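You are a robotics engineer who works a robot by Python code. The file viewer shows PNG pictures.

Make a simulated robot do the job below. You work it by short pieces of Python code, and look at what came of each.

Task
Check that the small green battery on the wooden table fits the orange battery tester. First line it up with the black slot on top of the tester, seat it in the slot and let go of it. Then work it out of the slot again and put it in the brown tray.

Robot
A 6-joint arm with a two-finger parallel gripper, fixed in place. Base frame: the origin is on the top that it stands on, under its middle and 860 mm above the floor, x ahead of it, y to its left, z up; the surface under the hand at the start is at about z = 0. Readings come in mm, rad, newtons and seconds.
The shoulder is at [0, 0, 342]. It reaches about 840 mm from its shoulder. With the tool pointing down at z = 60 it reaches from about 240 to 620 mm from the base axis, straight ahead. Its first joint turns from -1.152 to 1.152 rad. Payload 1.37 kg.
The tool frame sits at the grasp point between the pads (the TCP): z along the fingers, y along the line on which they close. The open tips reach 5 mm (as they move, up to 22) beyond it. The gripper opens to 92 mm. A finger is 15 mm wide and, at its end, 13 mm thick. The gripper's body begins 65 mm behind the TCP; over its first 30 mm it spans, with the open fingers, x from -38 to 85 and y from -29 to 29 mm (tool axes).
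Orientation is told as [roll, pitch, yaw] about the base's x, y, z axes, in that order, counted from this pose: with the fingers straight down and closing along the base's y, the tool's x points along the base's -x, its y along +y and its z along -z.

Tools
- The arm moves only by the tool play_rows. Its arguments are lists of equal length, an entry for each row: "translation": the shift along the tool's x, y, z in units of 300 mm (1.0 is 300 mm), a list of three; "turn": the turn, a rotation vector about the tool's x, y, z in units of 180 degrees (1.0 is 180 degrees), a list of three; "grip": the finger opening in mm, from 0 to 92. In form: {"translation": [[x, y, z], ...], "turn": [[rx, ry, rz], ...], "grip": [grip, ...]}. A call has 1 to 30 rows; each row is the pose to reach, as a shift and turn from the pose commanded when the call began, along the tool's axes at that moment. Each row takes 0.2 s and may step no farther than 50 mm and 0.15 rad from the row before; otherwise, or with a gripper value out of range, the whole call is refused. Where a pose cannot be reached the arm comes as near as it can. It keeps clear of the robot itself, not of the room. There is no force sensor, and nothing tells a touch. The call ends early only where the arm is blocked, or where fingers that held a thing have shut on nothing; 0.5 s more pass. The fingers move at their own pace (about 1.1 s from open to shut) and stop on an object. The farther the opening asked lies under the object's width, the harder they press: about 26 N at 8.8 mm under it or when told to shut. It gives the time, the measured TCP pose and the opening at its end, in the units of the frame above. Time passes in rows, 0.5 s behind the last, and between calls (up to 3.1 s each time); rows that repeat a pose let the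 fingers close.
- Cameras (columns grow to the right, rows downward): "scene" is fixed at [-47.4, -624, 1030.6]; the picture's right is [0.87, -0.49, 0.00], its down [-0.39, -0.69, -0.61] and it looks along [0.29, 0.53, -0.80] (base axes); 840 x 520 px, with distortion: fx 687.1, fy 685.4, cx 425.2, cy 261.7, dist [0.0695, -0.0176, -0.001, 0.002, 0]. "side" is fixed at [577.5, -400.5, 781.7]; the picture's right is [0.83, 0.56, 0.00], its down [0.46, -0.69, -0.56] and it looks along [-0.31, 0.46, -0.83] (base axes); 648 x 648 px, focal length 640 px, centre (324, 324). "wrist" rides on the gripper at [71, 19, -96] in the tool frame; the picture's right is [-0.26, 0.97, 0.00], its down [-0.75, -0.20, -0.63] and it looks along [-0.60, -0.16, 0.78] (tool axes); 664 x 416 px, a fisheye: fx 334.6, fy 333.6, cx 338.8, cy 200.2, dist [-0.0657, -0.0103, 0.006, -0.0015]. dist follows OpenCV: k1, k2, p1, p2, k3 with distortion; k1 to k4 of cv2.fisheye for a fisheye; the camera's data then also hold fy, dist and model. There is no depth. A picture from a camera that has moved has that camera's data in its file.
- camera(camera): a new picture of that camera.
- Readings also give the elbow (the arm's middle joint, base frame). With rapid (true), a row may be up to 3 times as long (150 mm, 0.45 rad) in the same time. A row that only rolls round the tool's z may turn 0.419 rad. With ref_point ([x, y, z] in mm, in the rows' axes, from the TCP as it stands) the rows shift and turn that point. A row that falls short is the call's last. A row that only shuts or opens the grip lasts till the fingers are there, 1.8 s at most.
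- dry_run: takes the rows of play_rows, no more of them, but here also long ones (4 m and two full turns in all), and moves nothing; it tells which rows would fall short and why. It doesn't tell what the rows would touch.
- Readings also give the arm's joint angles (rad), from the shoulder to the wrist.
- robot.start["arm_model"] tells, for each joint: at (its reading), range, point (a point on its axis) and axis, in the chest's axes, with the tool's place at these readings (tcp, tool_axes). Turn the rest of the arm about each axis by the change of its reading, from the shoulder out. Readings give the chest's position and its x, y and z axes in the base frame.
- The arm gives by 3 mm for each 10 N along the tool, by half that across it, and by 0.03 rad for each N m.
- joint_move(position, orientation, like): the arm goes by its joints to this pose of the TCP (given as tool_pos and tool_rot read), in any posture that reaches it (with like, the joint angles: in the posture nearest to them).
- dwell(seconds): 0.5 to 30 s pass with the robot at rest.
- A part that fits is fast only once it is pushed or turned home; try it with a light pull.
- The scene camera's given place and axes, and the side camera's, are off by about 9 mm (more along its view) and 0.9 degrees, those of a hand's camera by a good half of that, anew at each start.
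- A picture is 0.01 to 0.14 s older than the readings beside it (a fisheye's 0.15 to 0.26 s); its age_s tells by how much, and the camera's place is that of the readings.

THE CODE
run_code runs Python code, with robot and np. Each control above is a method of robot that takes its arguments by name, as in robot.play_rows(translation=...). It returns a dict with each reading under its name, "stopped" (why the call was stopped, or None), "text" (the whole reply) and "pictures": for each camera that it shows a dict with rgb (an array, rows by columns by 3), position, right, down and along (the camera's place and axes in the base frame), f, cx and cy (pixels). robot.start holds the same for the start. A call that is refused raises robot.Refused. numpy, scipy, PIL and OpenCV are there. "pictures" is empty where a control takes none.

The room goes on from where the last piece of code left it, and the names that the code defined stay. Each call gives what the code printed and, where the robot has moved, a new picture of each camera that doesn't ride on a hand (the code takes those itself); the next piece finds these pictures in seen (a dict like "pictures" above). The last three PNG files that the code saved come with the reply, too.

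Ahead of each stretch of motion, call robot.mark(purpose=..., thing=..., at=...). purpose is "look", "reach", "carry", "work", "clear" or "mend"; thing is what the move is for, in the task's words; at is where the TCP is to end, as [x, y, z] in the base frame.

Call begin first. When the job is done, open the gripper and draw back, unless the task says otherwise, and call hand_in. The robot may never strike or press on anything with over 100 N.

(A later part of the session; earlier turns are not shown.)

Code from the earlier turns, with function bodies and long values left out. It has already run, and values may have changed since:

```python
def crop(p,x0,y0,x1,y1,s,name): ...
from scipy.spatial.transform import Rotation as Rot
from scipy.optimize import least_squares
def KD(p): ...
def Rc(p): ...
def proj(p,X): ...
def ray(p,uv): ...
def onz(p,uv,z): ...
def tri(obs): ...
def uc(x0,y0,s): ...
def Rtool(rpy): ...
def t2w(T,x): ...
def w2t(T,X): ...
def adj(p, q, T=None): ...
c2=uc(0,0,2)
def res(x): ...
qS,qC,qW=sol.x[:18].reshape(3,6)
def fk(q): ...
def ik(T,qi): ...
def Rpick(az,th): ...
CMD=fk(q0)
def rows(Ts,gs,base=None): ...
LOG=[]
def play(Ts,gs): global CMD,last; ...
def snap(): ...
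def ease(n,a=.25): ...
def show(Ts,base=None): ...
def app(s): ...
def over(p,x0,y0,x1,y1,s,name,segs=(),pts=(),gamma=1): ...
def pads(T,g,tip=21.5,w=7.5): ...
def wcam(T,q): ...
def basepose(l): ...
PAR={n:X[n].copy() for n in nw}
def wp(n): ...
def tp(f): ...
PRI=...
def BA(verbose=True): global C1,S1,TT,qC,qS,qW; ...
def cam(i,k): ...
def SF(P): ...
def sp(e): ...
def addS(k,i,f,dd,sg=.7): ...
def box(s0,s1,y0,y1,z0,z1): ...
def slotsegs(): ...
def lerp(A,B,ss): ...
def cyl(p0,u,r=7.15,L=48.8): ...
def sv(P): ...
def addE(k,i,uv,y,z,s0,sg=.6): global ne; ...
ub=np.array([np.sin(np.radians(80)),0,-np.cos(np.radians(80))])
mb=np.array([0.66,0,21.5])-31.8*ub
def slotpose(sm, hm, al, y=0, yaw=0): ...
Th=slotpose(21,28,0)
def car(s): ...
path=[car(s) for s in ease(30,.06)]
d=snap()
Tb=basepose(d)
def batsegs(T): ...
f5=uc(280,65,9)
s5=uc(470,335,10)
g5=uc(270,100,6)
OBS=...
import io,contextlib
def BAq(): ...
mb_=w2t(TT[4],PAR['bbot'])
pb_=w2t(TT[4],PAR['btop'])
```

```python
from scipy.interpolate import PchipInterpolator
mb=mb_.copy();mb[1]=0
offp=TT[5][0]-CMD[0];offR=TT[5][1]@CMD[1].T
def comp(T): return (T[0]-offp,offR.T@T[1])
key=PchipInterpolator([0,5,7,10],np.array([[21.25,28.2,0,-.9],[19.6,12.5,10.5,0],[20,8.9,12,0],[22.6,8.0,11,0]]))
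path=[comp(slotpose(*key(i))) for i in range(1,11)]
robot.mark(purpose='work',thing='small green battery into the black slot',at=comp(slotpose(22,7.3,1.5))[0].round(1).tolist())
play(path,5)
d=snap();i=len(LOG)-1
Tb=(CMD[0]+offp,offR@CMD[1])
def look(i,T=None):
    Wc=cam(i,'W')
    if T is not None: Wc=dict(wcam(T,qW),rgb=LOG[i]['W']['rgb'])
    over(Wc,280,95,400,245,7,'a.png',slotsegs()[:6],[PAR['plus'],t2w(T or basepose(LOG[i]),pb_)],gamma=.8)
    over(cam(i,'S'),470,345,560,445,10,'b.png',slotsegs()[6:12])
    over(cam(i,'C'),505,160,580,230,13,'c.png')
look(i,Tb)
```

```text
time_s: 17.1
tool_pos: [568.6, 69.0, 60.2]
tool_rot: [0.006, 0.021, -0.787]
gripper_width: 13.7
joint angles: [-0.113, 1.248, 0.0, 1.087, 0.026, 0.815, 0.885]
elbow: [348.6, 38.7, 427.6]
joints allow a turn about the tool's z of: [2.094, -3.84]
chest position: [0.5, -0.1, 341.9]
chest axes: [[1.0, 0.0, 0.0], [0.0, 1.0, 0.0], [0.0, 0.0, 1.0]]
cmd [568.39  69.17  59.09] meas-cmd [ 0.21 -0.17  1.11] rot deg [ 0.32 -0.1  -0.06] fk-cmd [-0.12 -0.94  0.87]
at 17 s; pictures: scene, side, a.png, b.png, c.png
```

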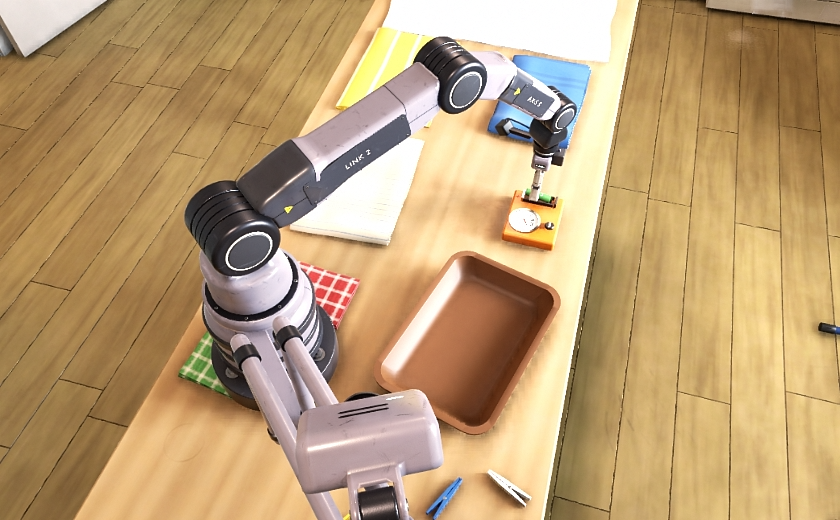

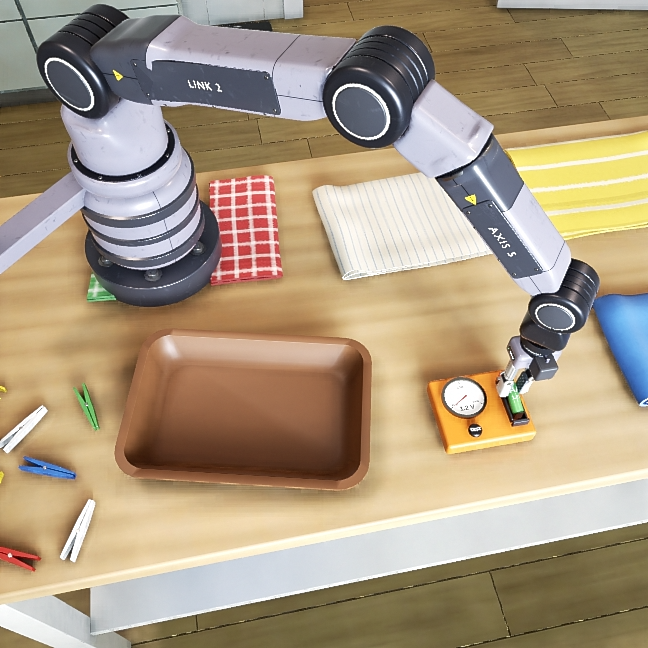

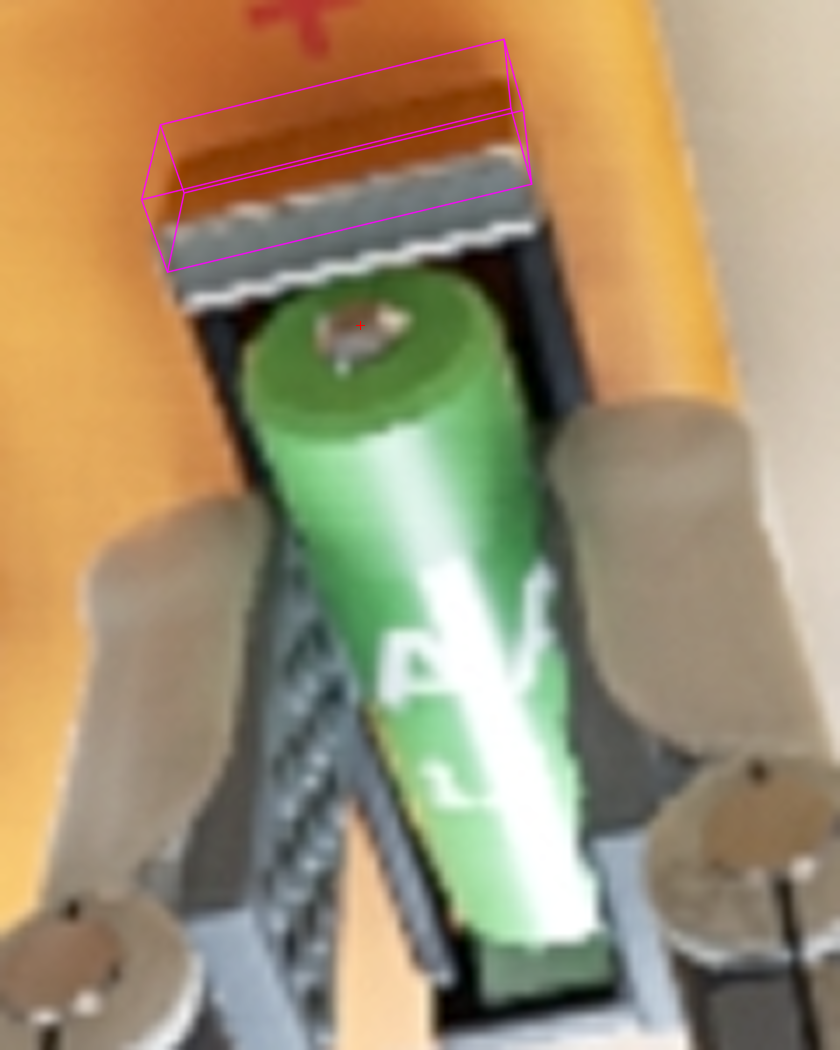

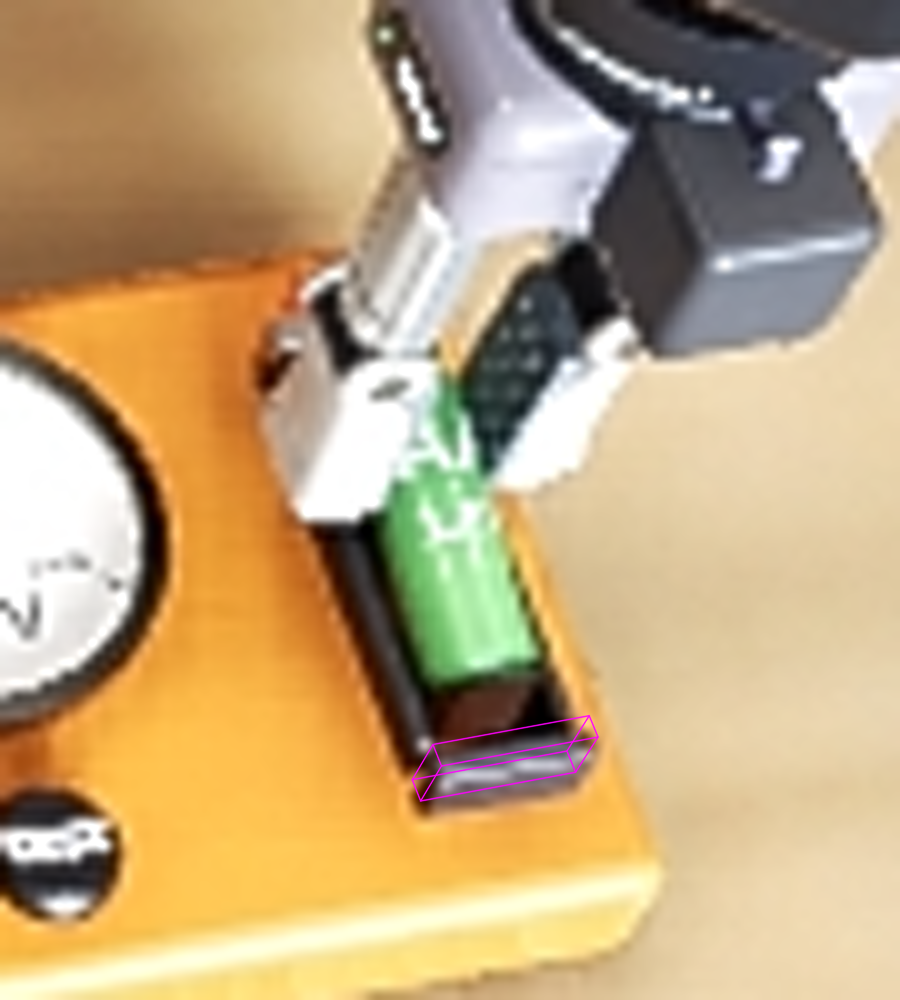

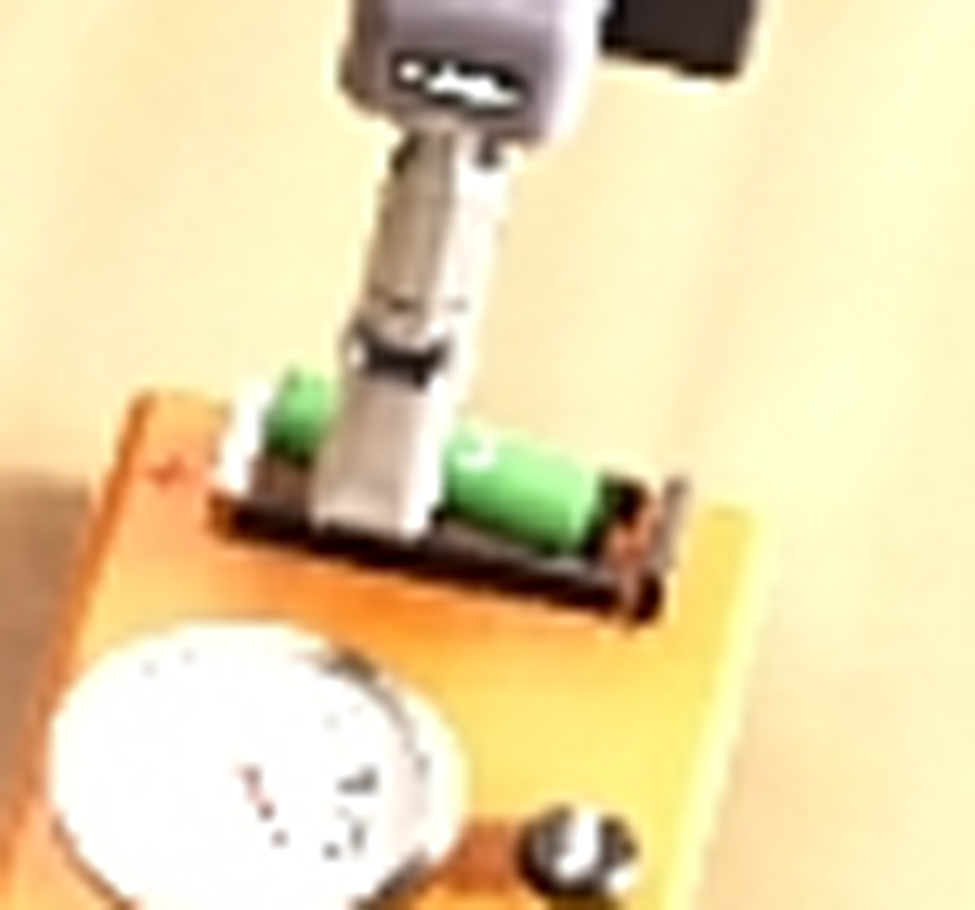

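```python
from scipy.ndimage import map_coordinates,gaussian_filter
SL0=PAR['slot'].copy()
def tshift(i,k,ref=0):
    F=SF(dict(slot=SL0));gs,gy=np.meshgrid(np.arange(-52,54,1.),np.arange(-92,-35,1.));G=np.c_[gs.ravel(),gy.ravel(),0*gs.ravel()]
    def smp(j,Gp):
        p=cam(j,k);im=gaussian_filter(np.asarray(p['rgb'],float),(1,1,0));uv=proj(p,t2w(F,Gp))
        v=np.array([map_coordinates(im[...,c_],[uv[:,1],uv[:,0]],order=1) for c_ in range(3)]).reshape(3,*gs.shape)
        v=v-gaussian_filter(v,(0,5,5));return (v/v.std()).ravel()
    r=smp(ref,G)
    s=least_squares(lambda x:smp(i,Rot.from_euler('z',x[2]-10,degrees=True).apply(G)+[x[0]-10,x[1]-10,0])-r,[11,10,10.],diff_step=1e-3,loss='soft_l1',f_scale=.3)
    return s.x-10
for i in(5,6): print(i,tshift(i,'S'),tshift(i,'C'))
over(cam(6,'W'),290,85,375,170,12,'a.png',gamma=.7)
over(cam(6,'W'),320,190,390,260,12,'b.png',gamma=.6)
```

```text
5 [-0.06  0.01  0.02] [ 0.12  0.06 -0.1 ]
6 [ 1.67 -0.04 -0.58] [ 1.55  0.16 -0.57]
at 17 s; pictures: a.png, b.png
```

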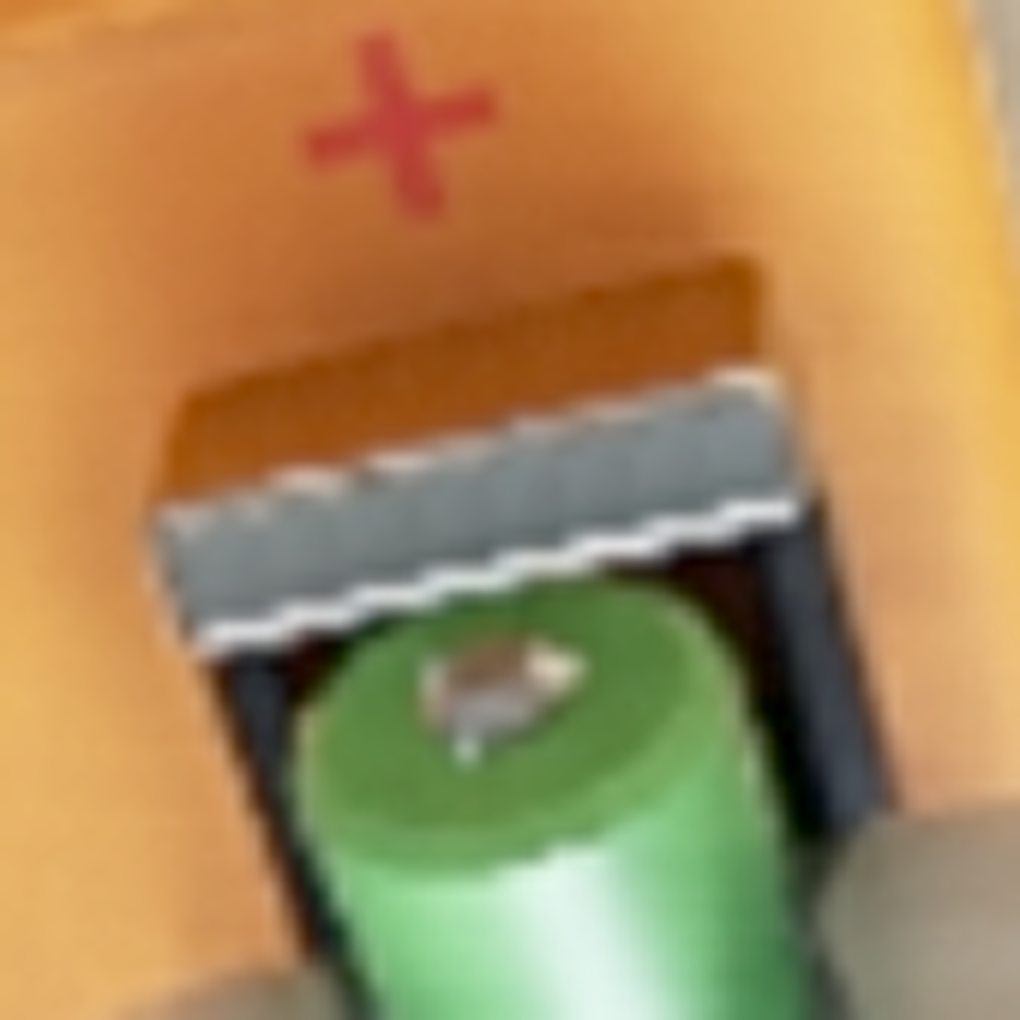

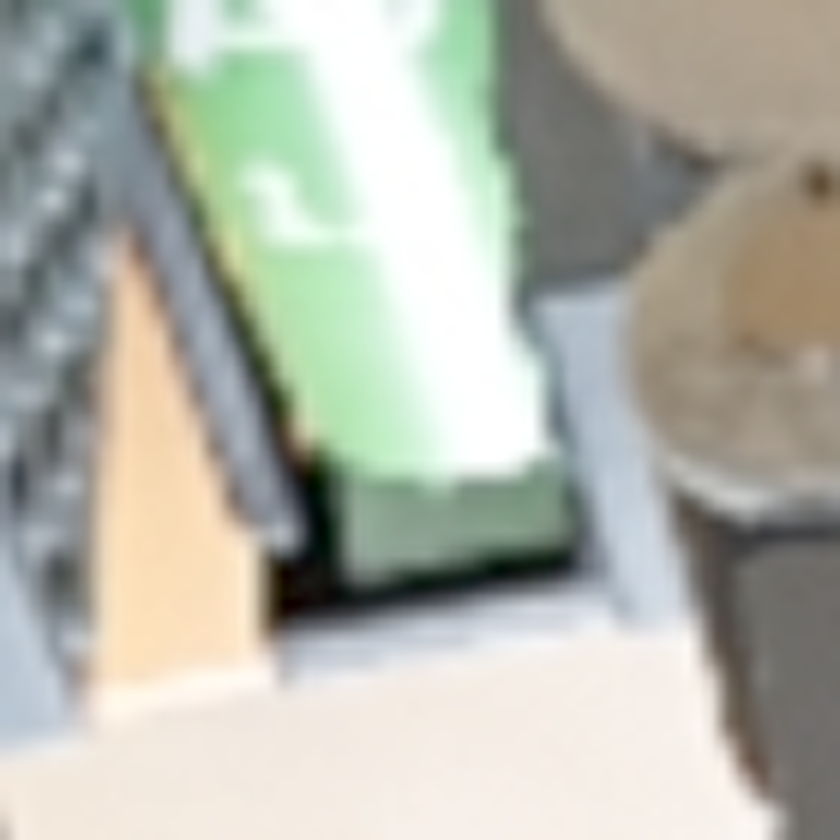

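```python
def setslot(x):
    PAR['slot']=np.r_[t2w(SF(dict(slot=SL0)),[x[0],x[1],0]),SL0[3]+x[2]]
plus_s=w2t(SF(dict(slot=SL0)),PAR['plus'])
setslot([1.62,.03,-.58])
def relfit(i,obs,T0_=None):
    B=T0_ or basepose(LOG[i])
    mk=lambda x:(B[0]+x[:3],Rot.from_rotvec(x[3:]).as_matrix()@B[1])
    def f(x):
        W=wcam(mk(x),qW);r=[]
        for e,uv in obs: r+=list((proj(W,t2w(SF(PAR),eval(e,dict(sv(PAR),plus=plus_s))))[0]-uv)/.5)
        return np.r_[r,x/[.6,.6,.6,.003,.003,.003]]
    s=least_squares(f,np.zeros(6),x_scale='jac');print(s.fun,s.x*[1,1,1,57,57,57]);return mk(s.x)
f6=uc(290,85,12);g6=uc(320,190,12)
T6=relfit(6,[('plus',f6(400,125)),('sp0,-wo,0',f6(185,393)),('sp0,wo,0',f6(760,252)),('sp0,-wo,hp',f6(147,520)),('sp0,wo,hp',f6(780,358)),('sp1,-wo,hp',f6(195,660)),('sp1,wo,hp',f6(808,510)),('sm0,-wo,hm',g6(283,695)),('sm1,-wo,hm',g6(266,642))])
print('minus',w2t(SF(PAR),t2w(T6,mb_)),'plus',w2t(SF(PAR),t2w(T6,pb_)),'off',(T6[0]-CMD[0])@SF(PAR)[1], offp@SF(PAR)[1])
W6=dict(wcam(T6,qW),rgb=LOG[6]['W']['rgb'])
print('spring top',[w2t(SF(PAR),onz(W6,g6(*uv),PAR['slot'][2]+15.3)) for uv in[(350,590),(575,545)]])
over(W6,280,95,400,255,7,'a.png',slotsegs()+cyl(t2w(T6,mb_),T6[1]@(pb_-mb_),7.1,48),gamma=.7)
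```

```text
[ 0.54 -0.62 -1.73  0.5   0.8   0.31 -0.35  1.11 -0.15  2.89 -1.17 -1.52
  0.82 -0.86  0.53 -1.93  0.43 -1.31 -1.32  0.05 -2.4   1.37  1.    0.47] [-0.79  0.03 -1.44  0.23  0.17  0.08]
minus [20.37  0.36  6.79] plus [-28.26  -0.1   16.65] off [-0.42 -0.52 -0.77] [-0.01 -0.52  0.21]
spring top [array([24.73, -5.81, 15.3 ]), array([24.61,  3.35, 15.3 ])]
at 17 s; pictures: a.png
```

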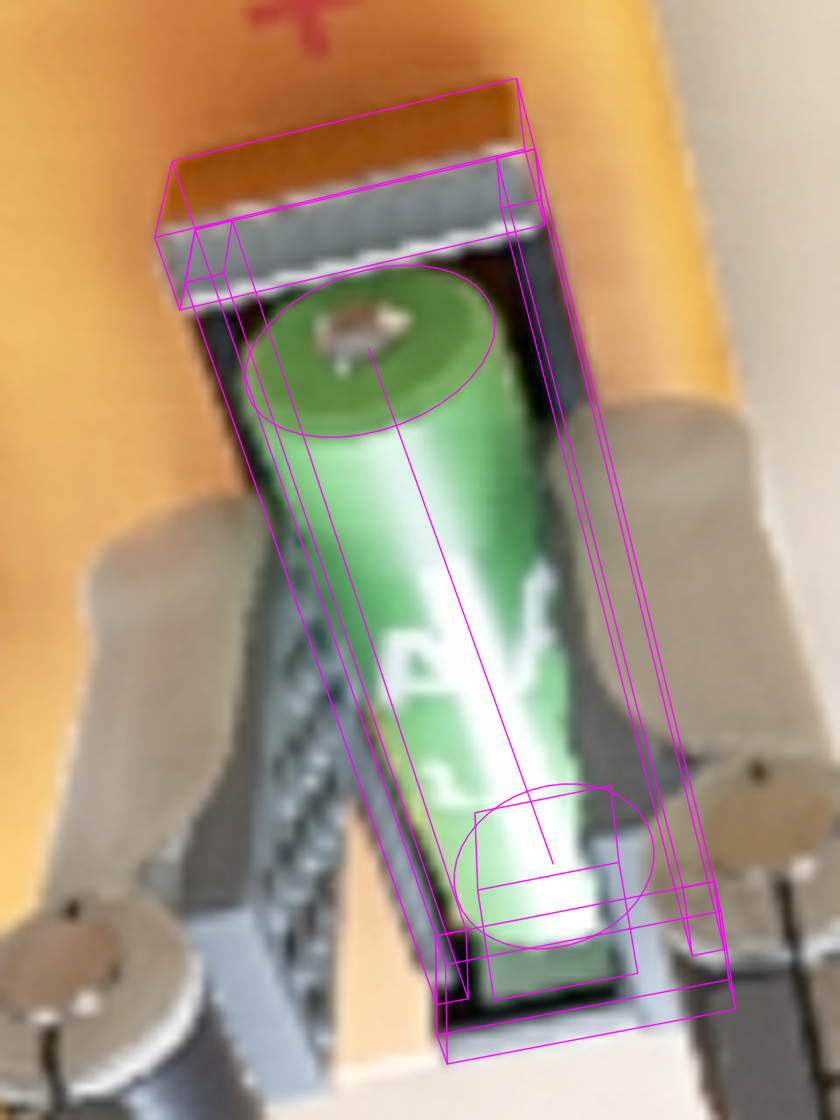

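```python
path=lerp(CMD,comp(slotpose(21.9,7.7,4)),ease(6,.25))
play(path,5)
d=snap();i=len(LOG)-1
xs=tshift(i,'S');xc=tshift(i,'C');print(xs,xc);setslot(.6*xs+.4*xc)
look(i,(CMD[0]+offp,offR@CMD[1]))
```

```text
time_s: 18.6
tool_pos: [567.0, 70.9, 57.2]
tool_rot: [0.005, -0.101, -0.796]
gripper_width: 13.7
joint angles: [-0.152, 1.216, 0.0, 1.187, -0.127, 0.679, 1.042]
elbow: [342.8, 52.2, 437.6]
joints allow a turn about the tool's z of: [1.92, -4.014]
chest position: [0.5, -0.1, 341.9]
chest axes: [[1.0, 0.0, 0.0001], [0.0, 1.0, 0.0], [-0.0001, 0.0, 1.0]]
cmd [566.94  70.81  54.87] meas-cmd [0.06 0.09 2.33] rot deg [ 0.28 -0.05  0.04] fk-cmd [-0.14  0.44  2.36]
[ 1.52  0.23 -0.49] [ 1.72  0.42 -0.67]
at 19 s; pictures: scene, side, a.png, b.png, c.png
```

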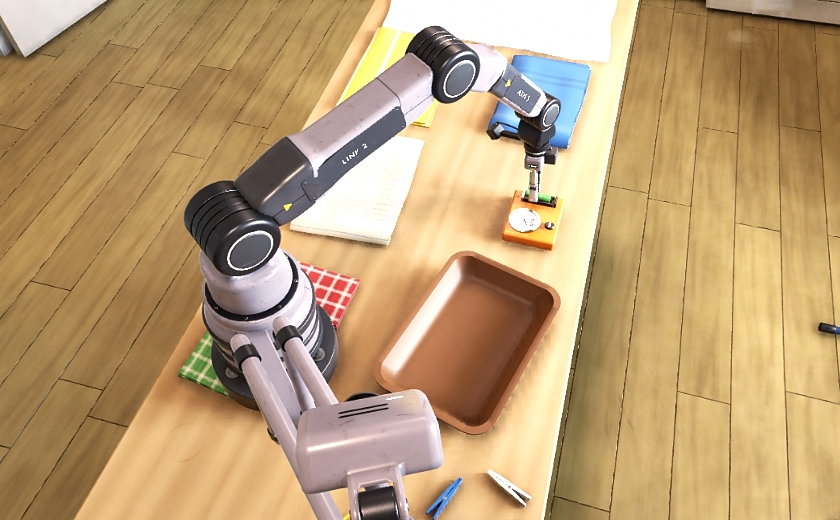

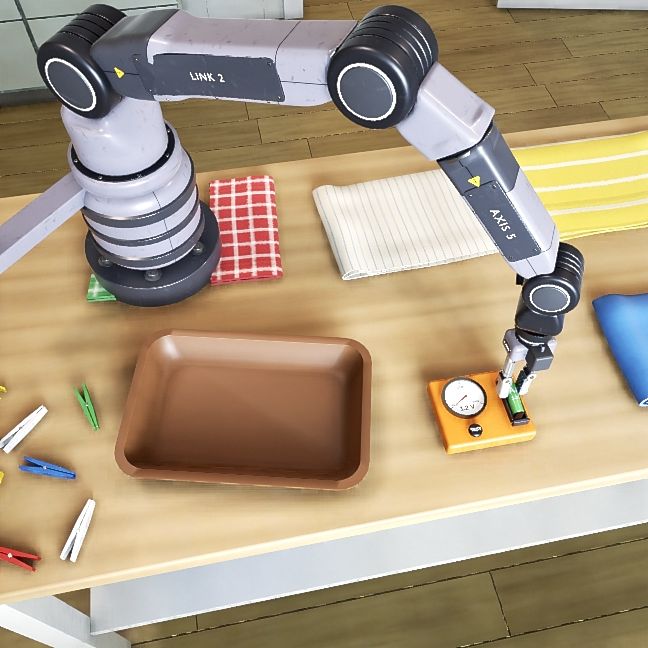

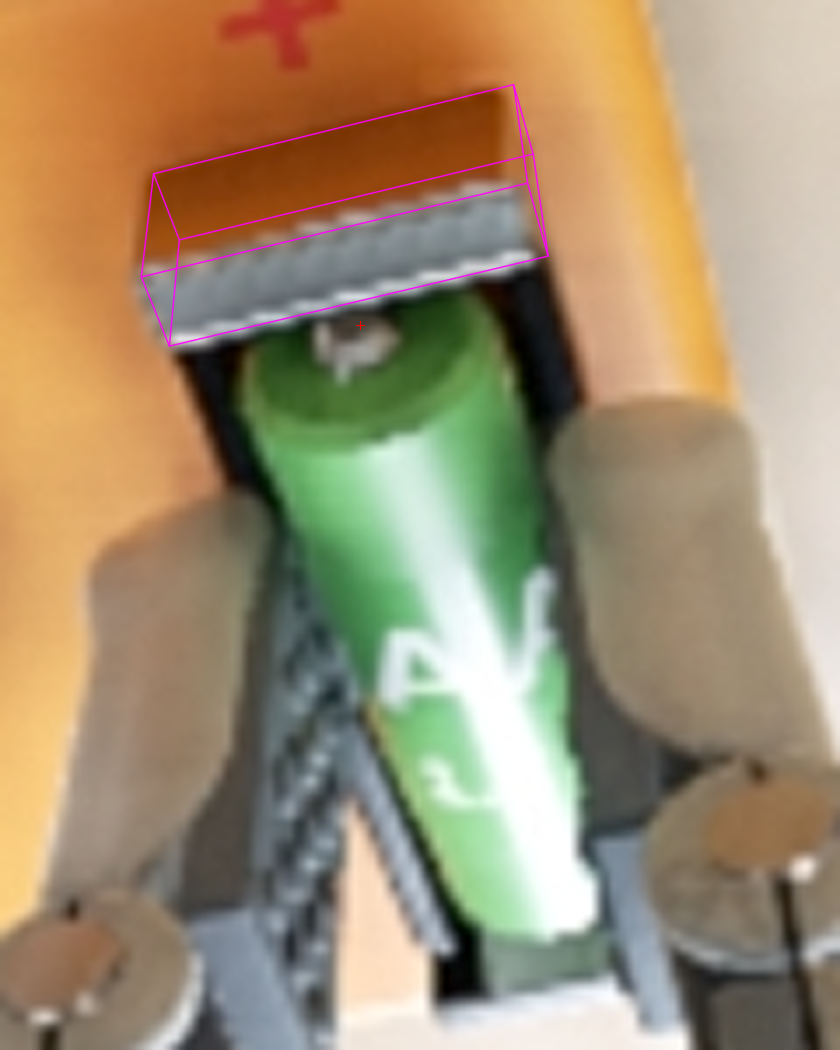

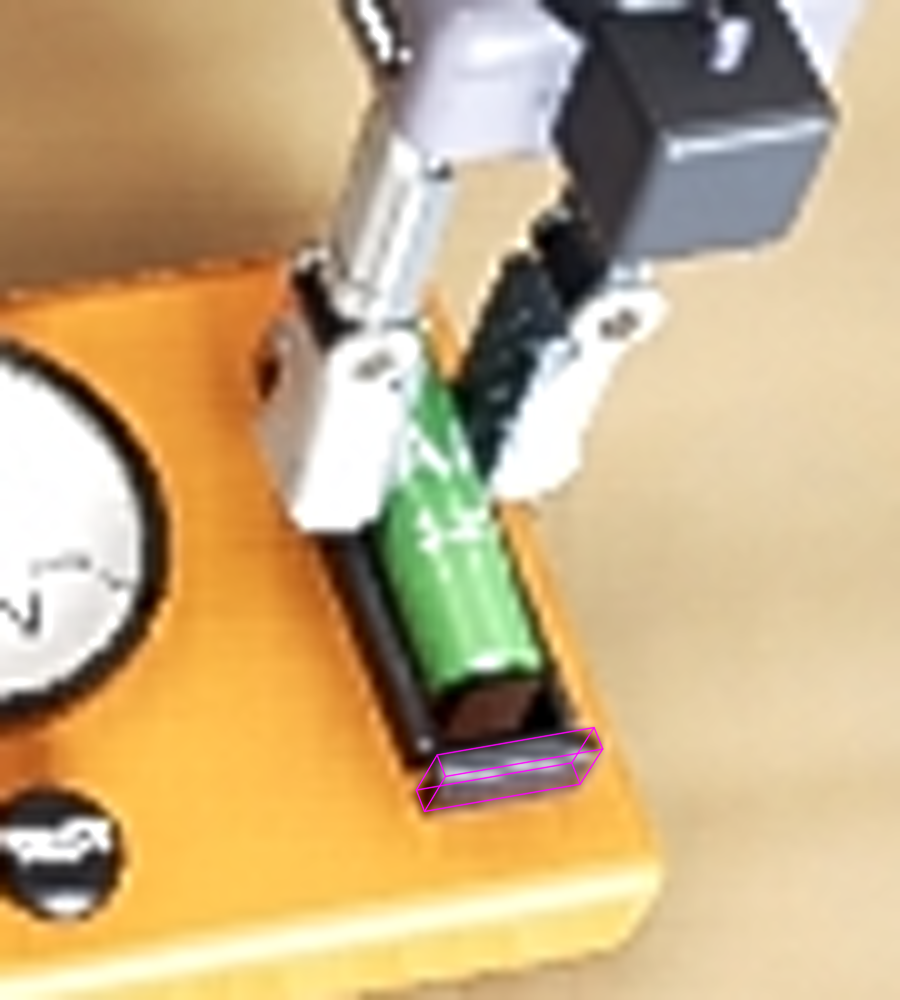

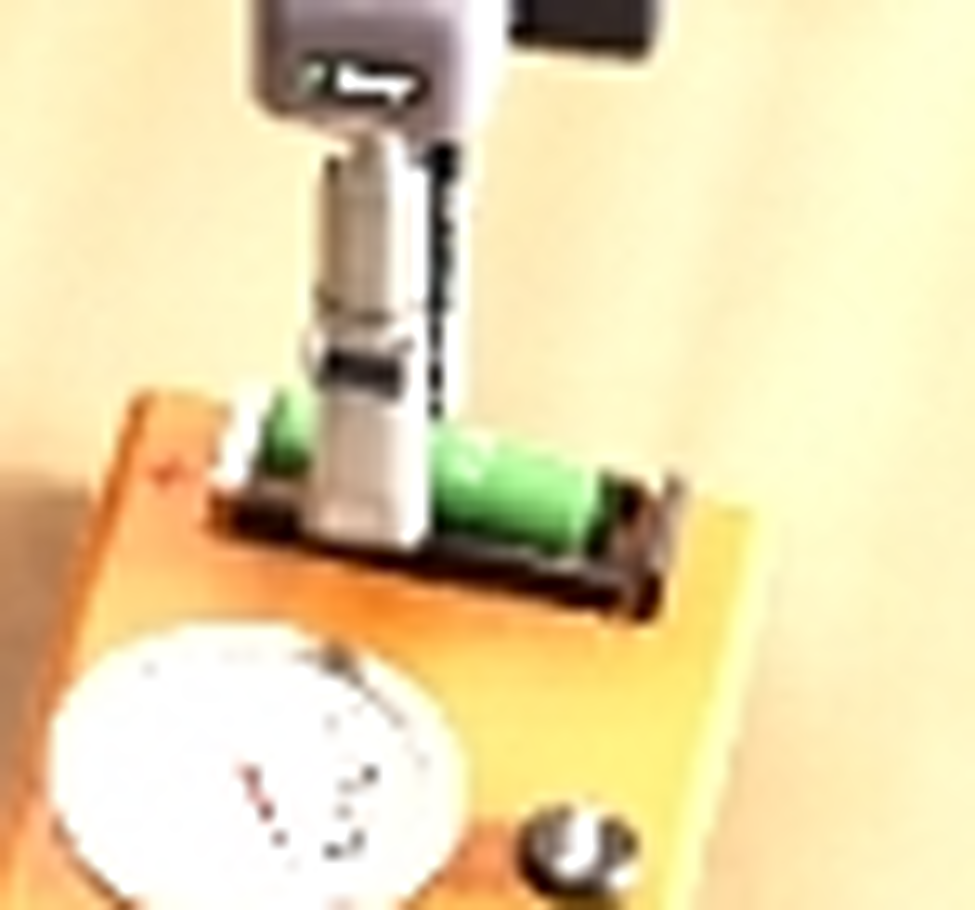

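```python
over(cam(7,'W'),290,85,375,170,12,'a.png',gamma=.7)
over(cam(7,'W'),320,190,390,260,12,'b.png',gamma=.6)
```

```text
at 19 s; pictures: a.png, b.png
```

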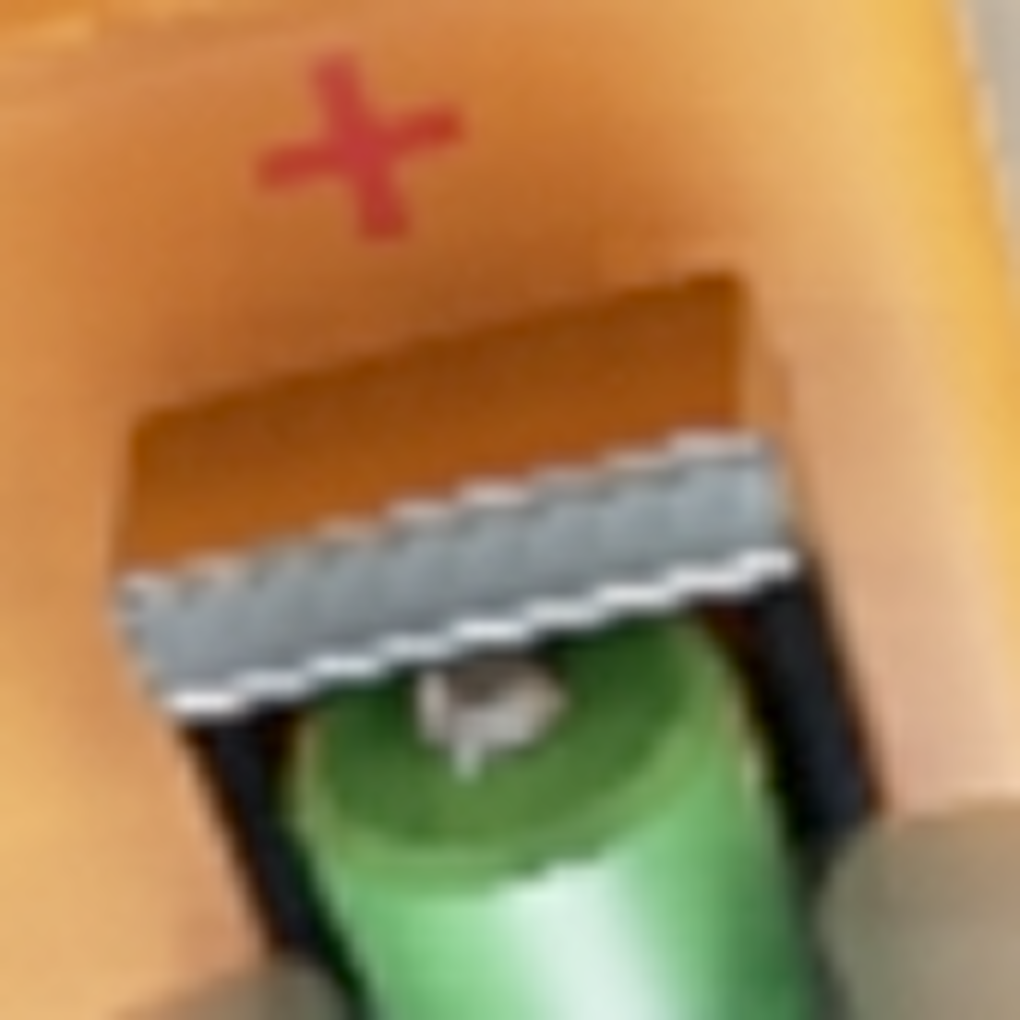

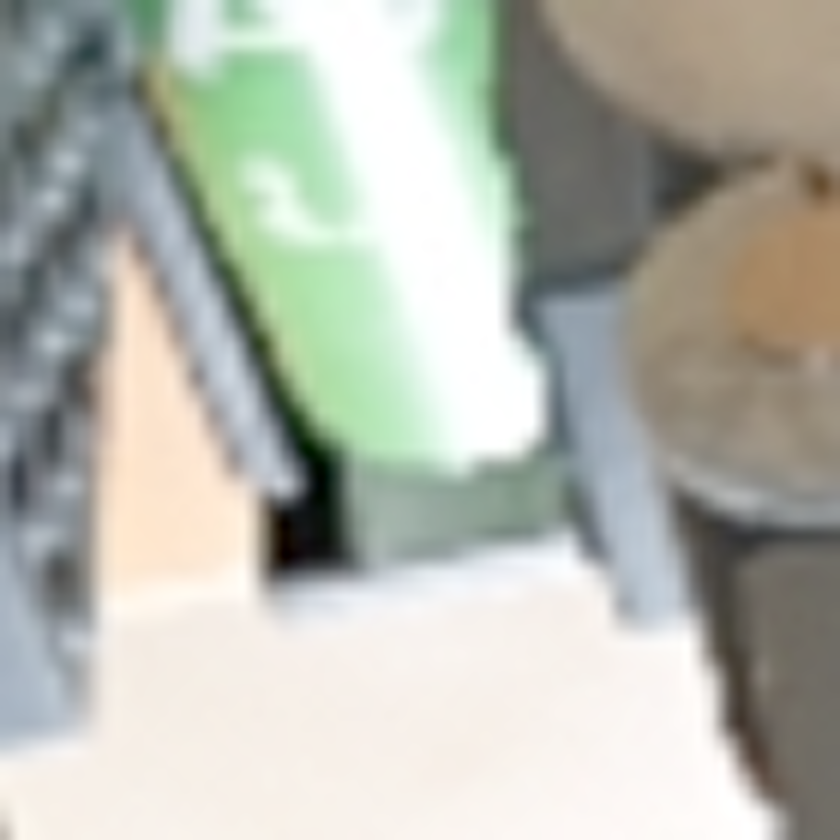

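```python
setslot([1.62,.1,-.56])
path=lerp(CMD,comp(slotpose(23.8,7.7,3.5,y=-.3)),ease(4,.25))
play(path,5)
d=snap();i=len(LOG)-1
xs=tshift(i,'S');xc=tshift(i,'C');print(xs,xc);setslot(.6*xs+.4*xc)
look(i,(CMD[0]+offp,offR@CMD[1]))
```

```text
time_s: 19.8
tool_pos: [570.1, 69.4, 57.1]
tool_rot: [-0.001, -0.111, -0.795]
gripper_width: 13.7
joint angles: [-0.152, 1.22, 0.0, 1.176, -0.14, 0.684, 1.051]
elbow: [345.0, 53.4, 437.1]
joints allow a turn about the tool's z of: [1.92, -4.014]
chest position: [0.5, -0.1, 341.9]
chest axes: [[1.0, 0.0, 0.0001], [0.0, 1.0, 0.0], [-0.0001, 0.0, 1.0]]
cmd [567.97  69.44  54.57] meas-cmd [ 2.13 -0.04  2.53] rot deg [-0.01  0.14  0.04] fk-cmd [1.29 0.49 2.93]
[ 3.46  0.37 -0.64] [ 3.31  0.69 -0.72]
at 20 s; pictures: scene, side, a.png, b.png, c.png
```

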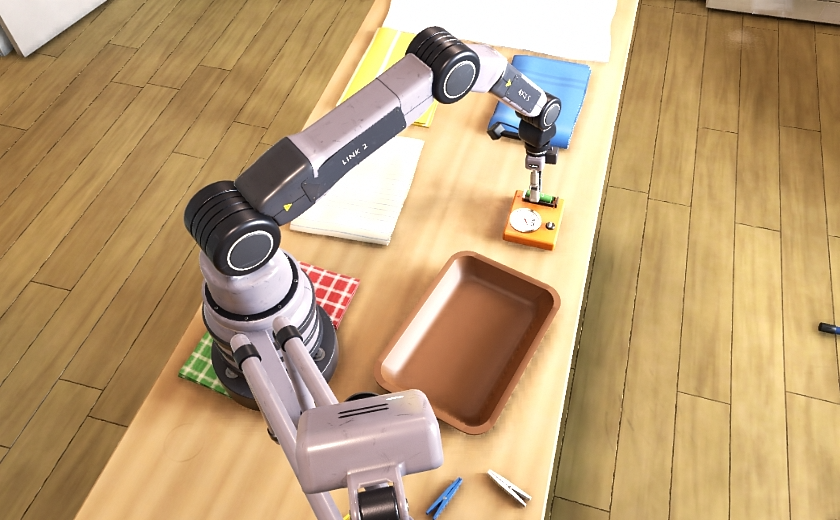

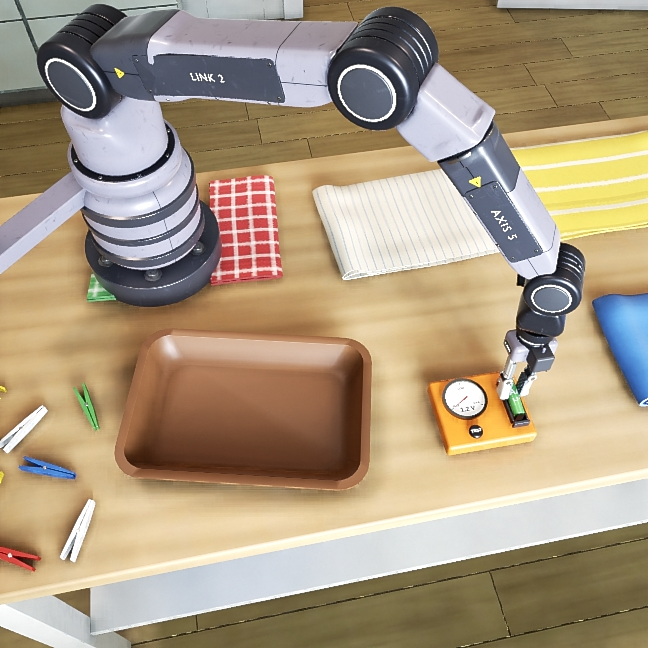

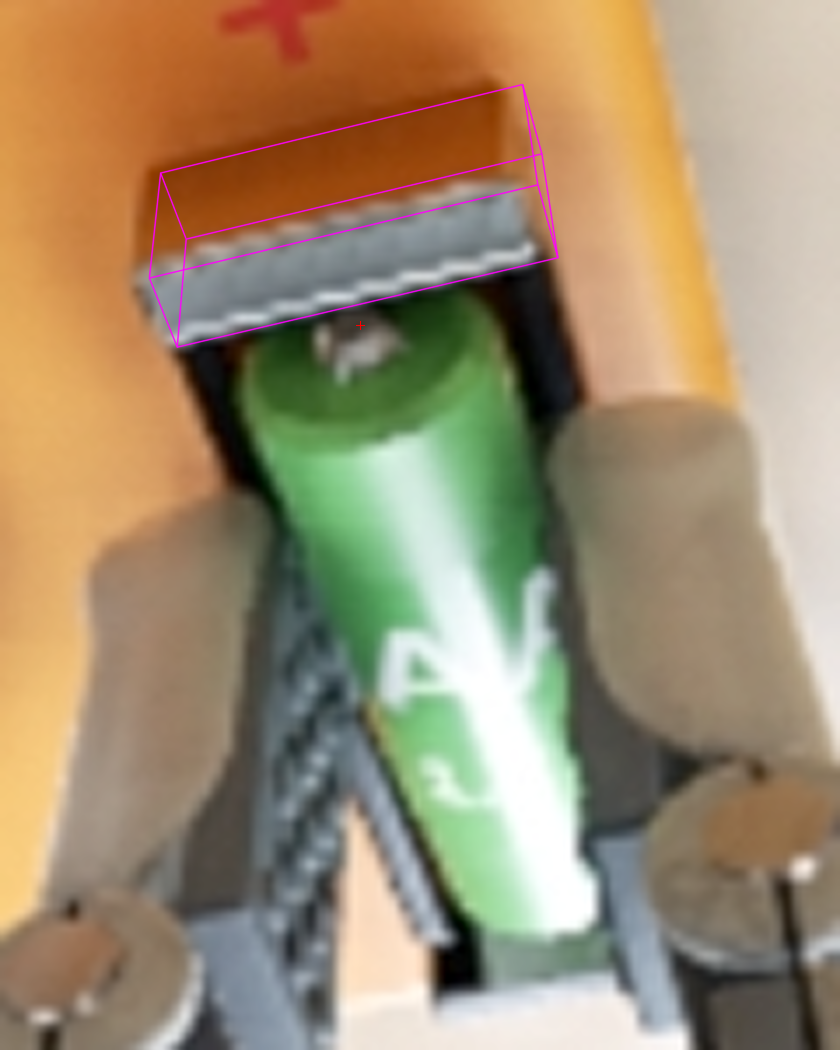

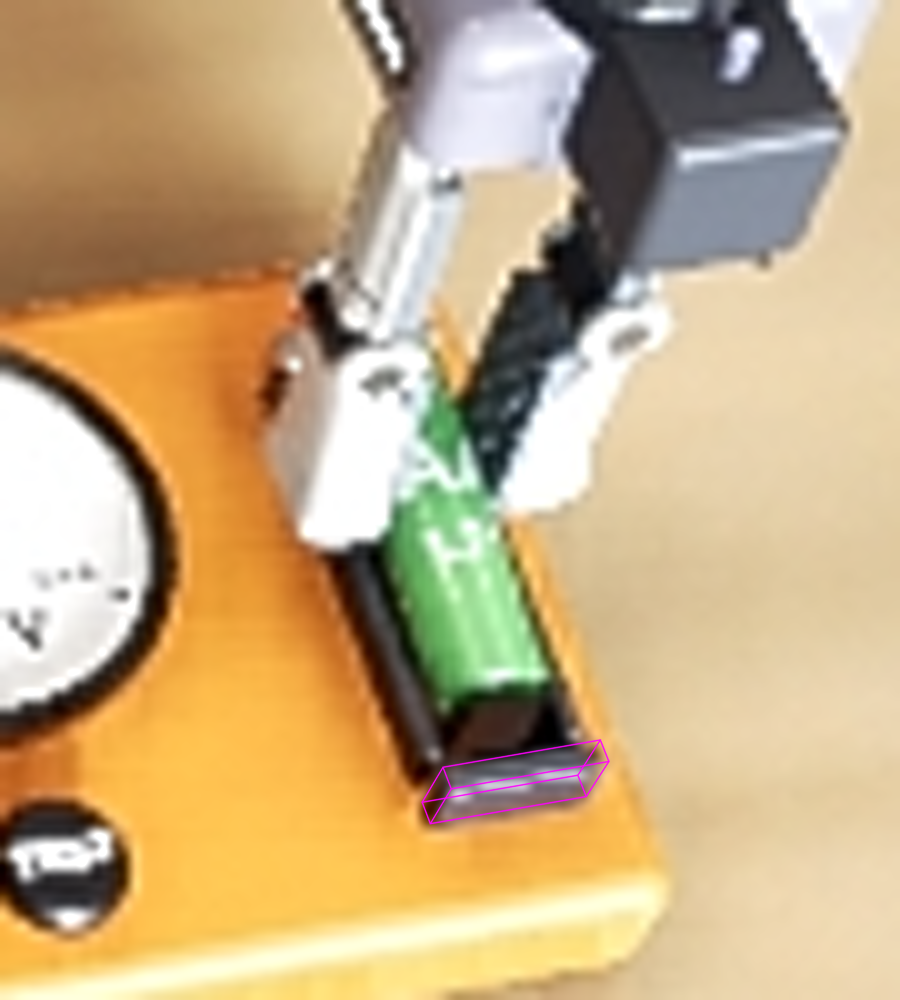

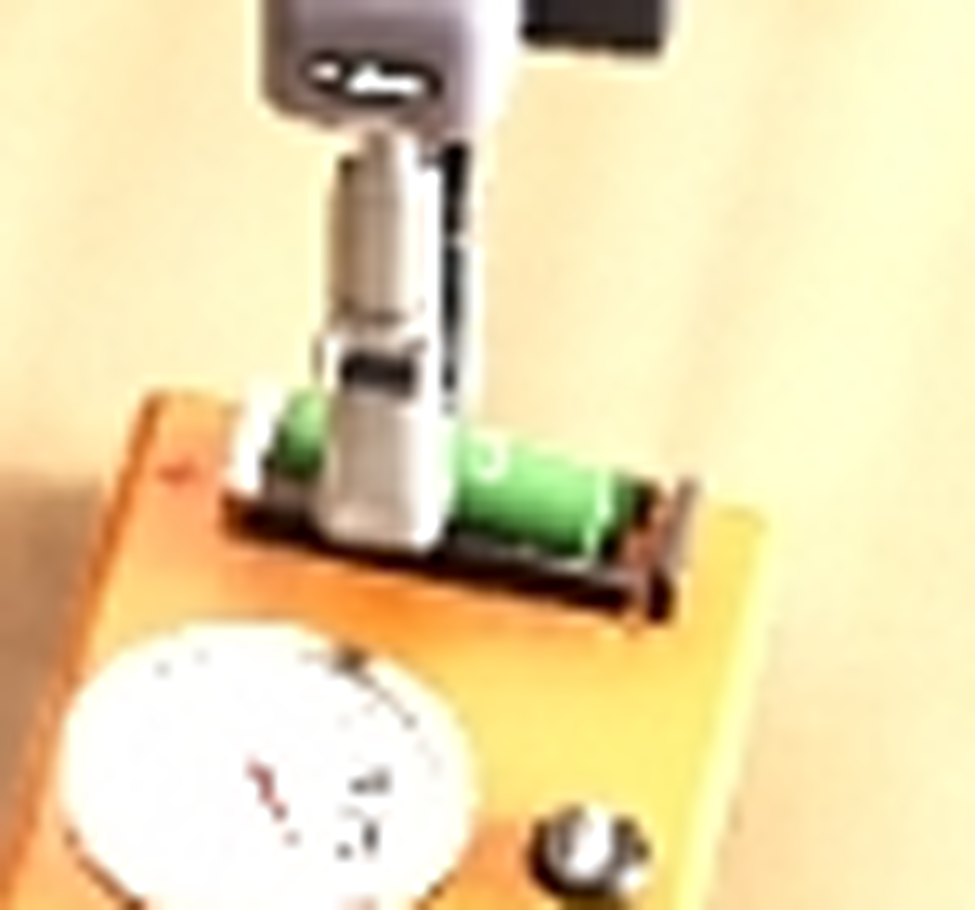

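```python
key=PchipInterpolator([0,3,6],np.array([[22.0,7.7,3.5,-.7],[22.4,7.4,1.5,-.7],[23.5,7.3,1.0,-.7]]))
path=[comp(slotpose(*key(i))) for i in range(1,7)]
play(path,5)
d=snap();i=len(LOG)-1
xs=tshift(i,'S');xc=tshift(i,'C');print(xs,xc);setslot(.6*xs+.4*xc)
look(i,(CMD[0]+offp,offR@CMD[1]))
```

```text
time_s: 21.2
tool_pos: [569.1, 69.6, 55.5]
tool_rot: [0.003, -0.155, -0.796]
gripper_width: 13.7
joint angles: [-0.164, 1.213, 0.0, 1.211, -0.211, 0.635, 1.126]
elbow: [341.1, 56.1, 434.5]
joints allow a turn about the tool's z of: [1.745, -4.014]
chest position: [0.5, -0.1, 341.9]
chest axes: [[1.0, 0.0, 0.0001], [0.0, 1.0, 0.0], [-0.0001, 0.0, 1.0]]
cmd [568.34  69.11  52.68] meas-cmd [0.76 0.49 2.82] rot deg [ 0.13 -0.03  0.13] fk-cmd [0.33 0.6  2.51]
[ 3.81  0.62 -0.63] [ 4.13  0.9  -0.92]
at 21 s; pictures: scene, side, a.png, b.png, c.png
```

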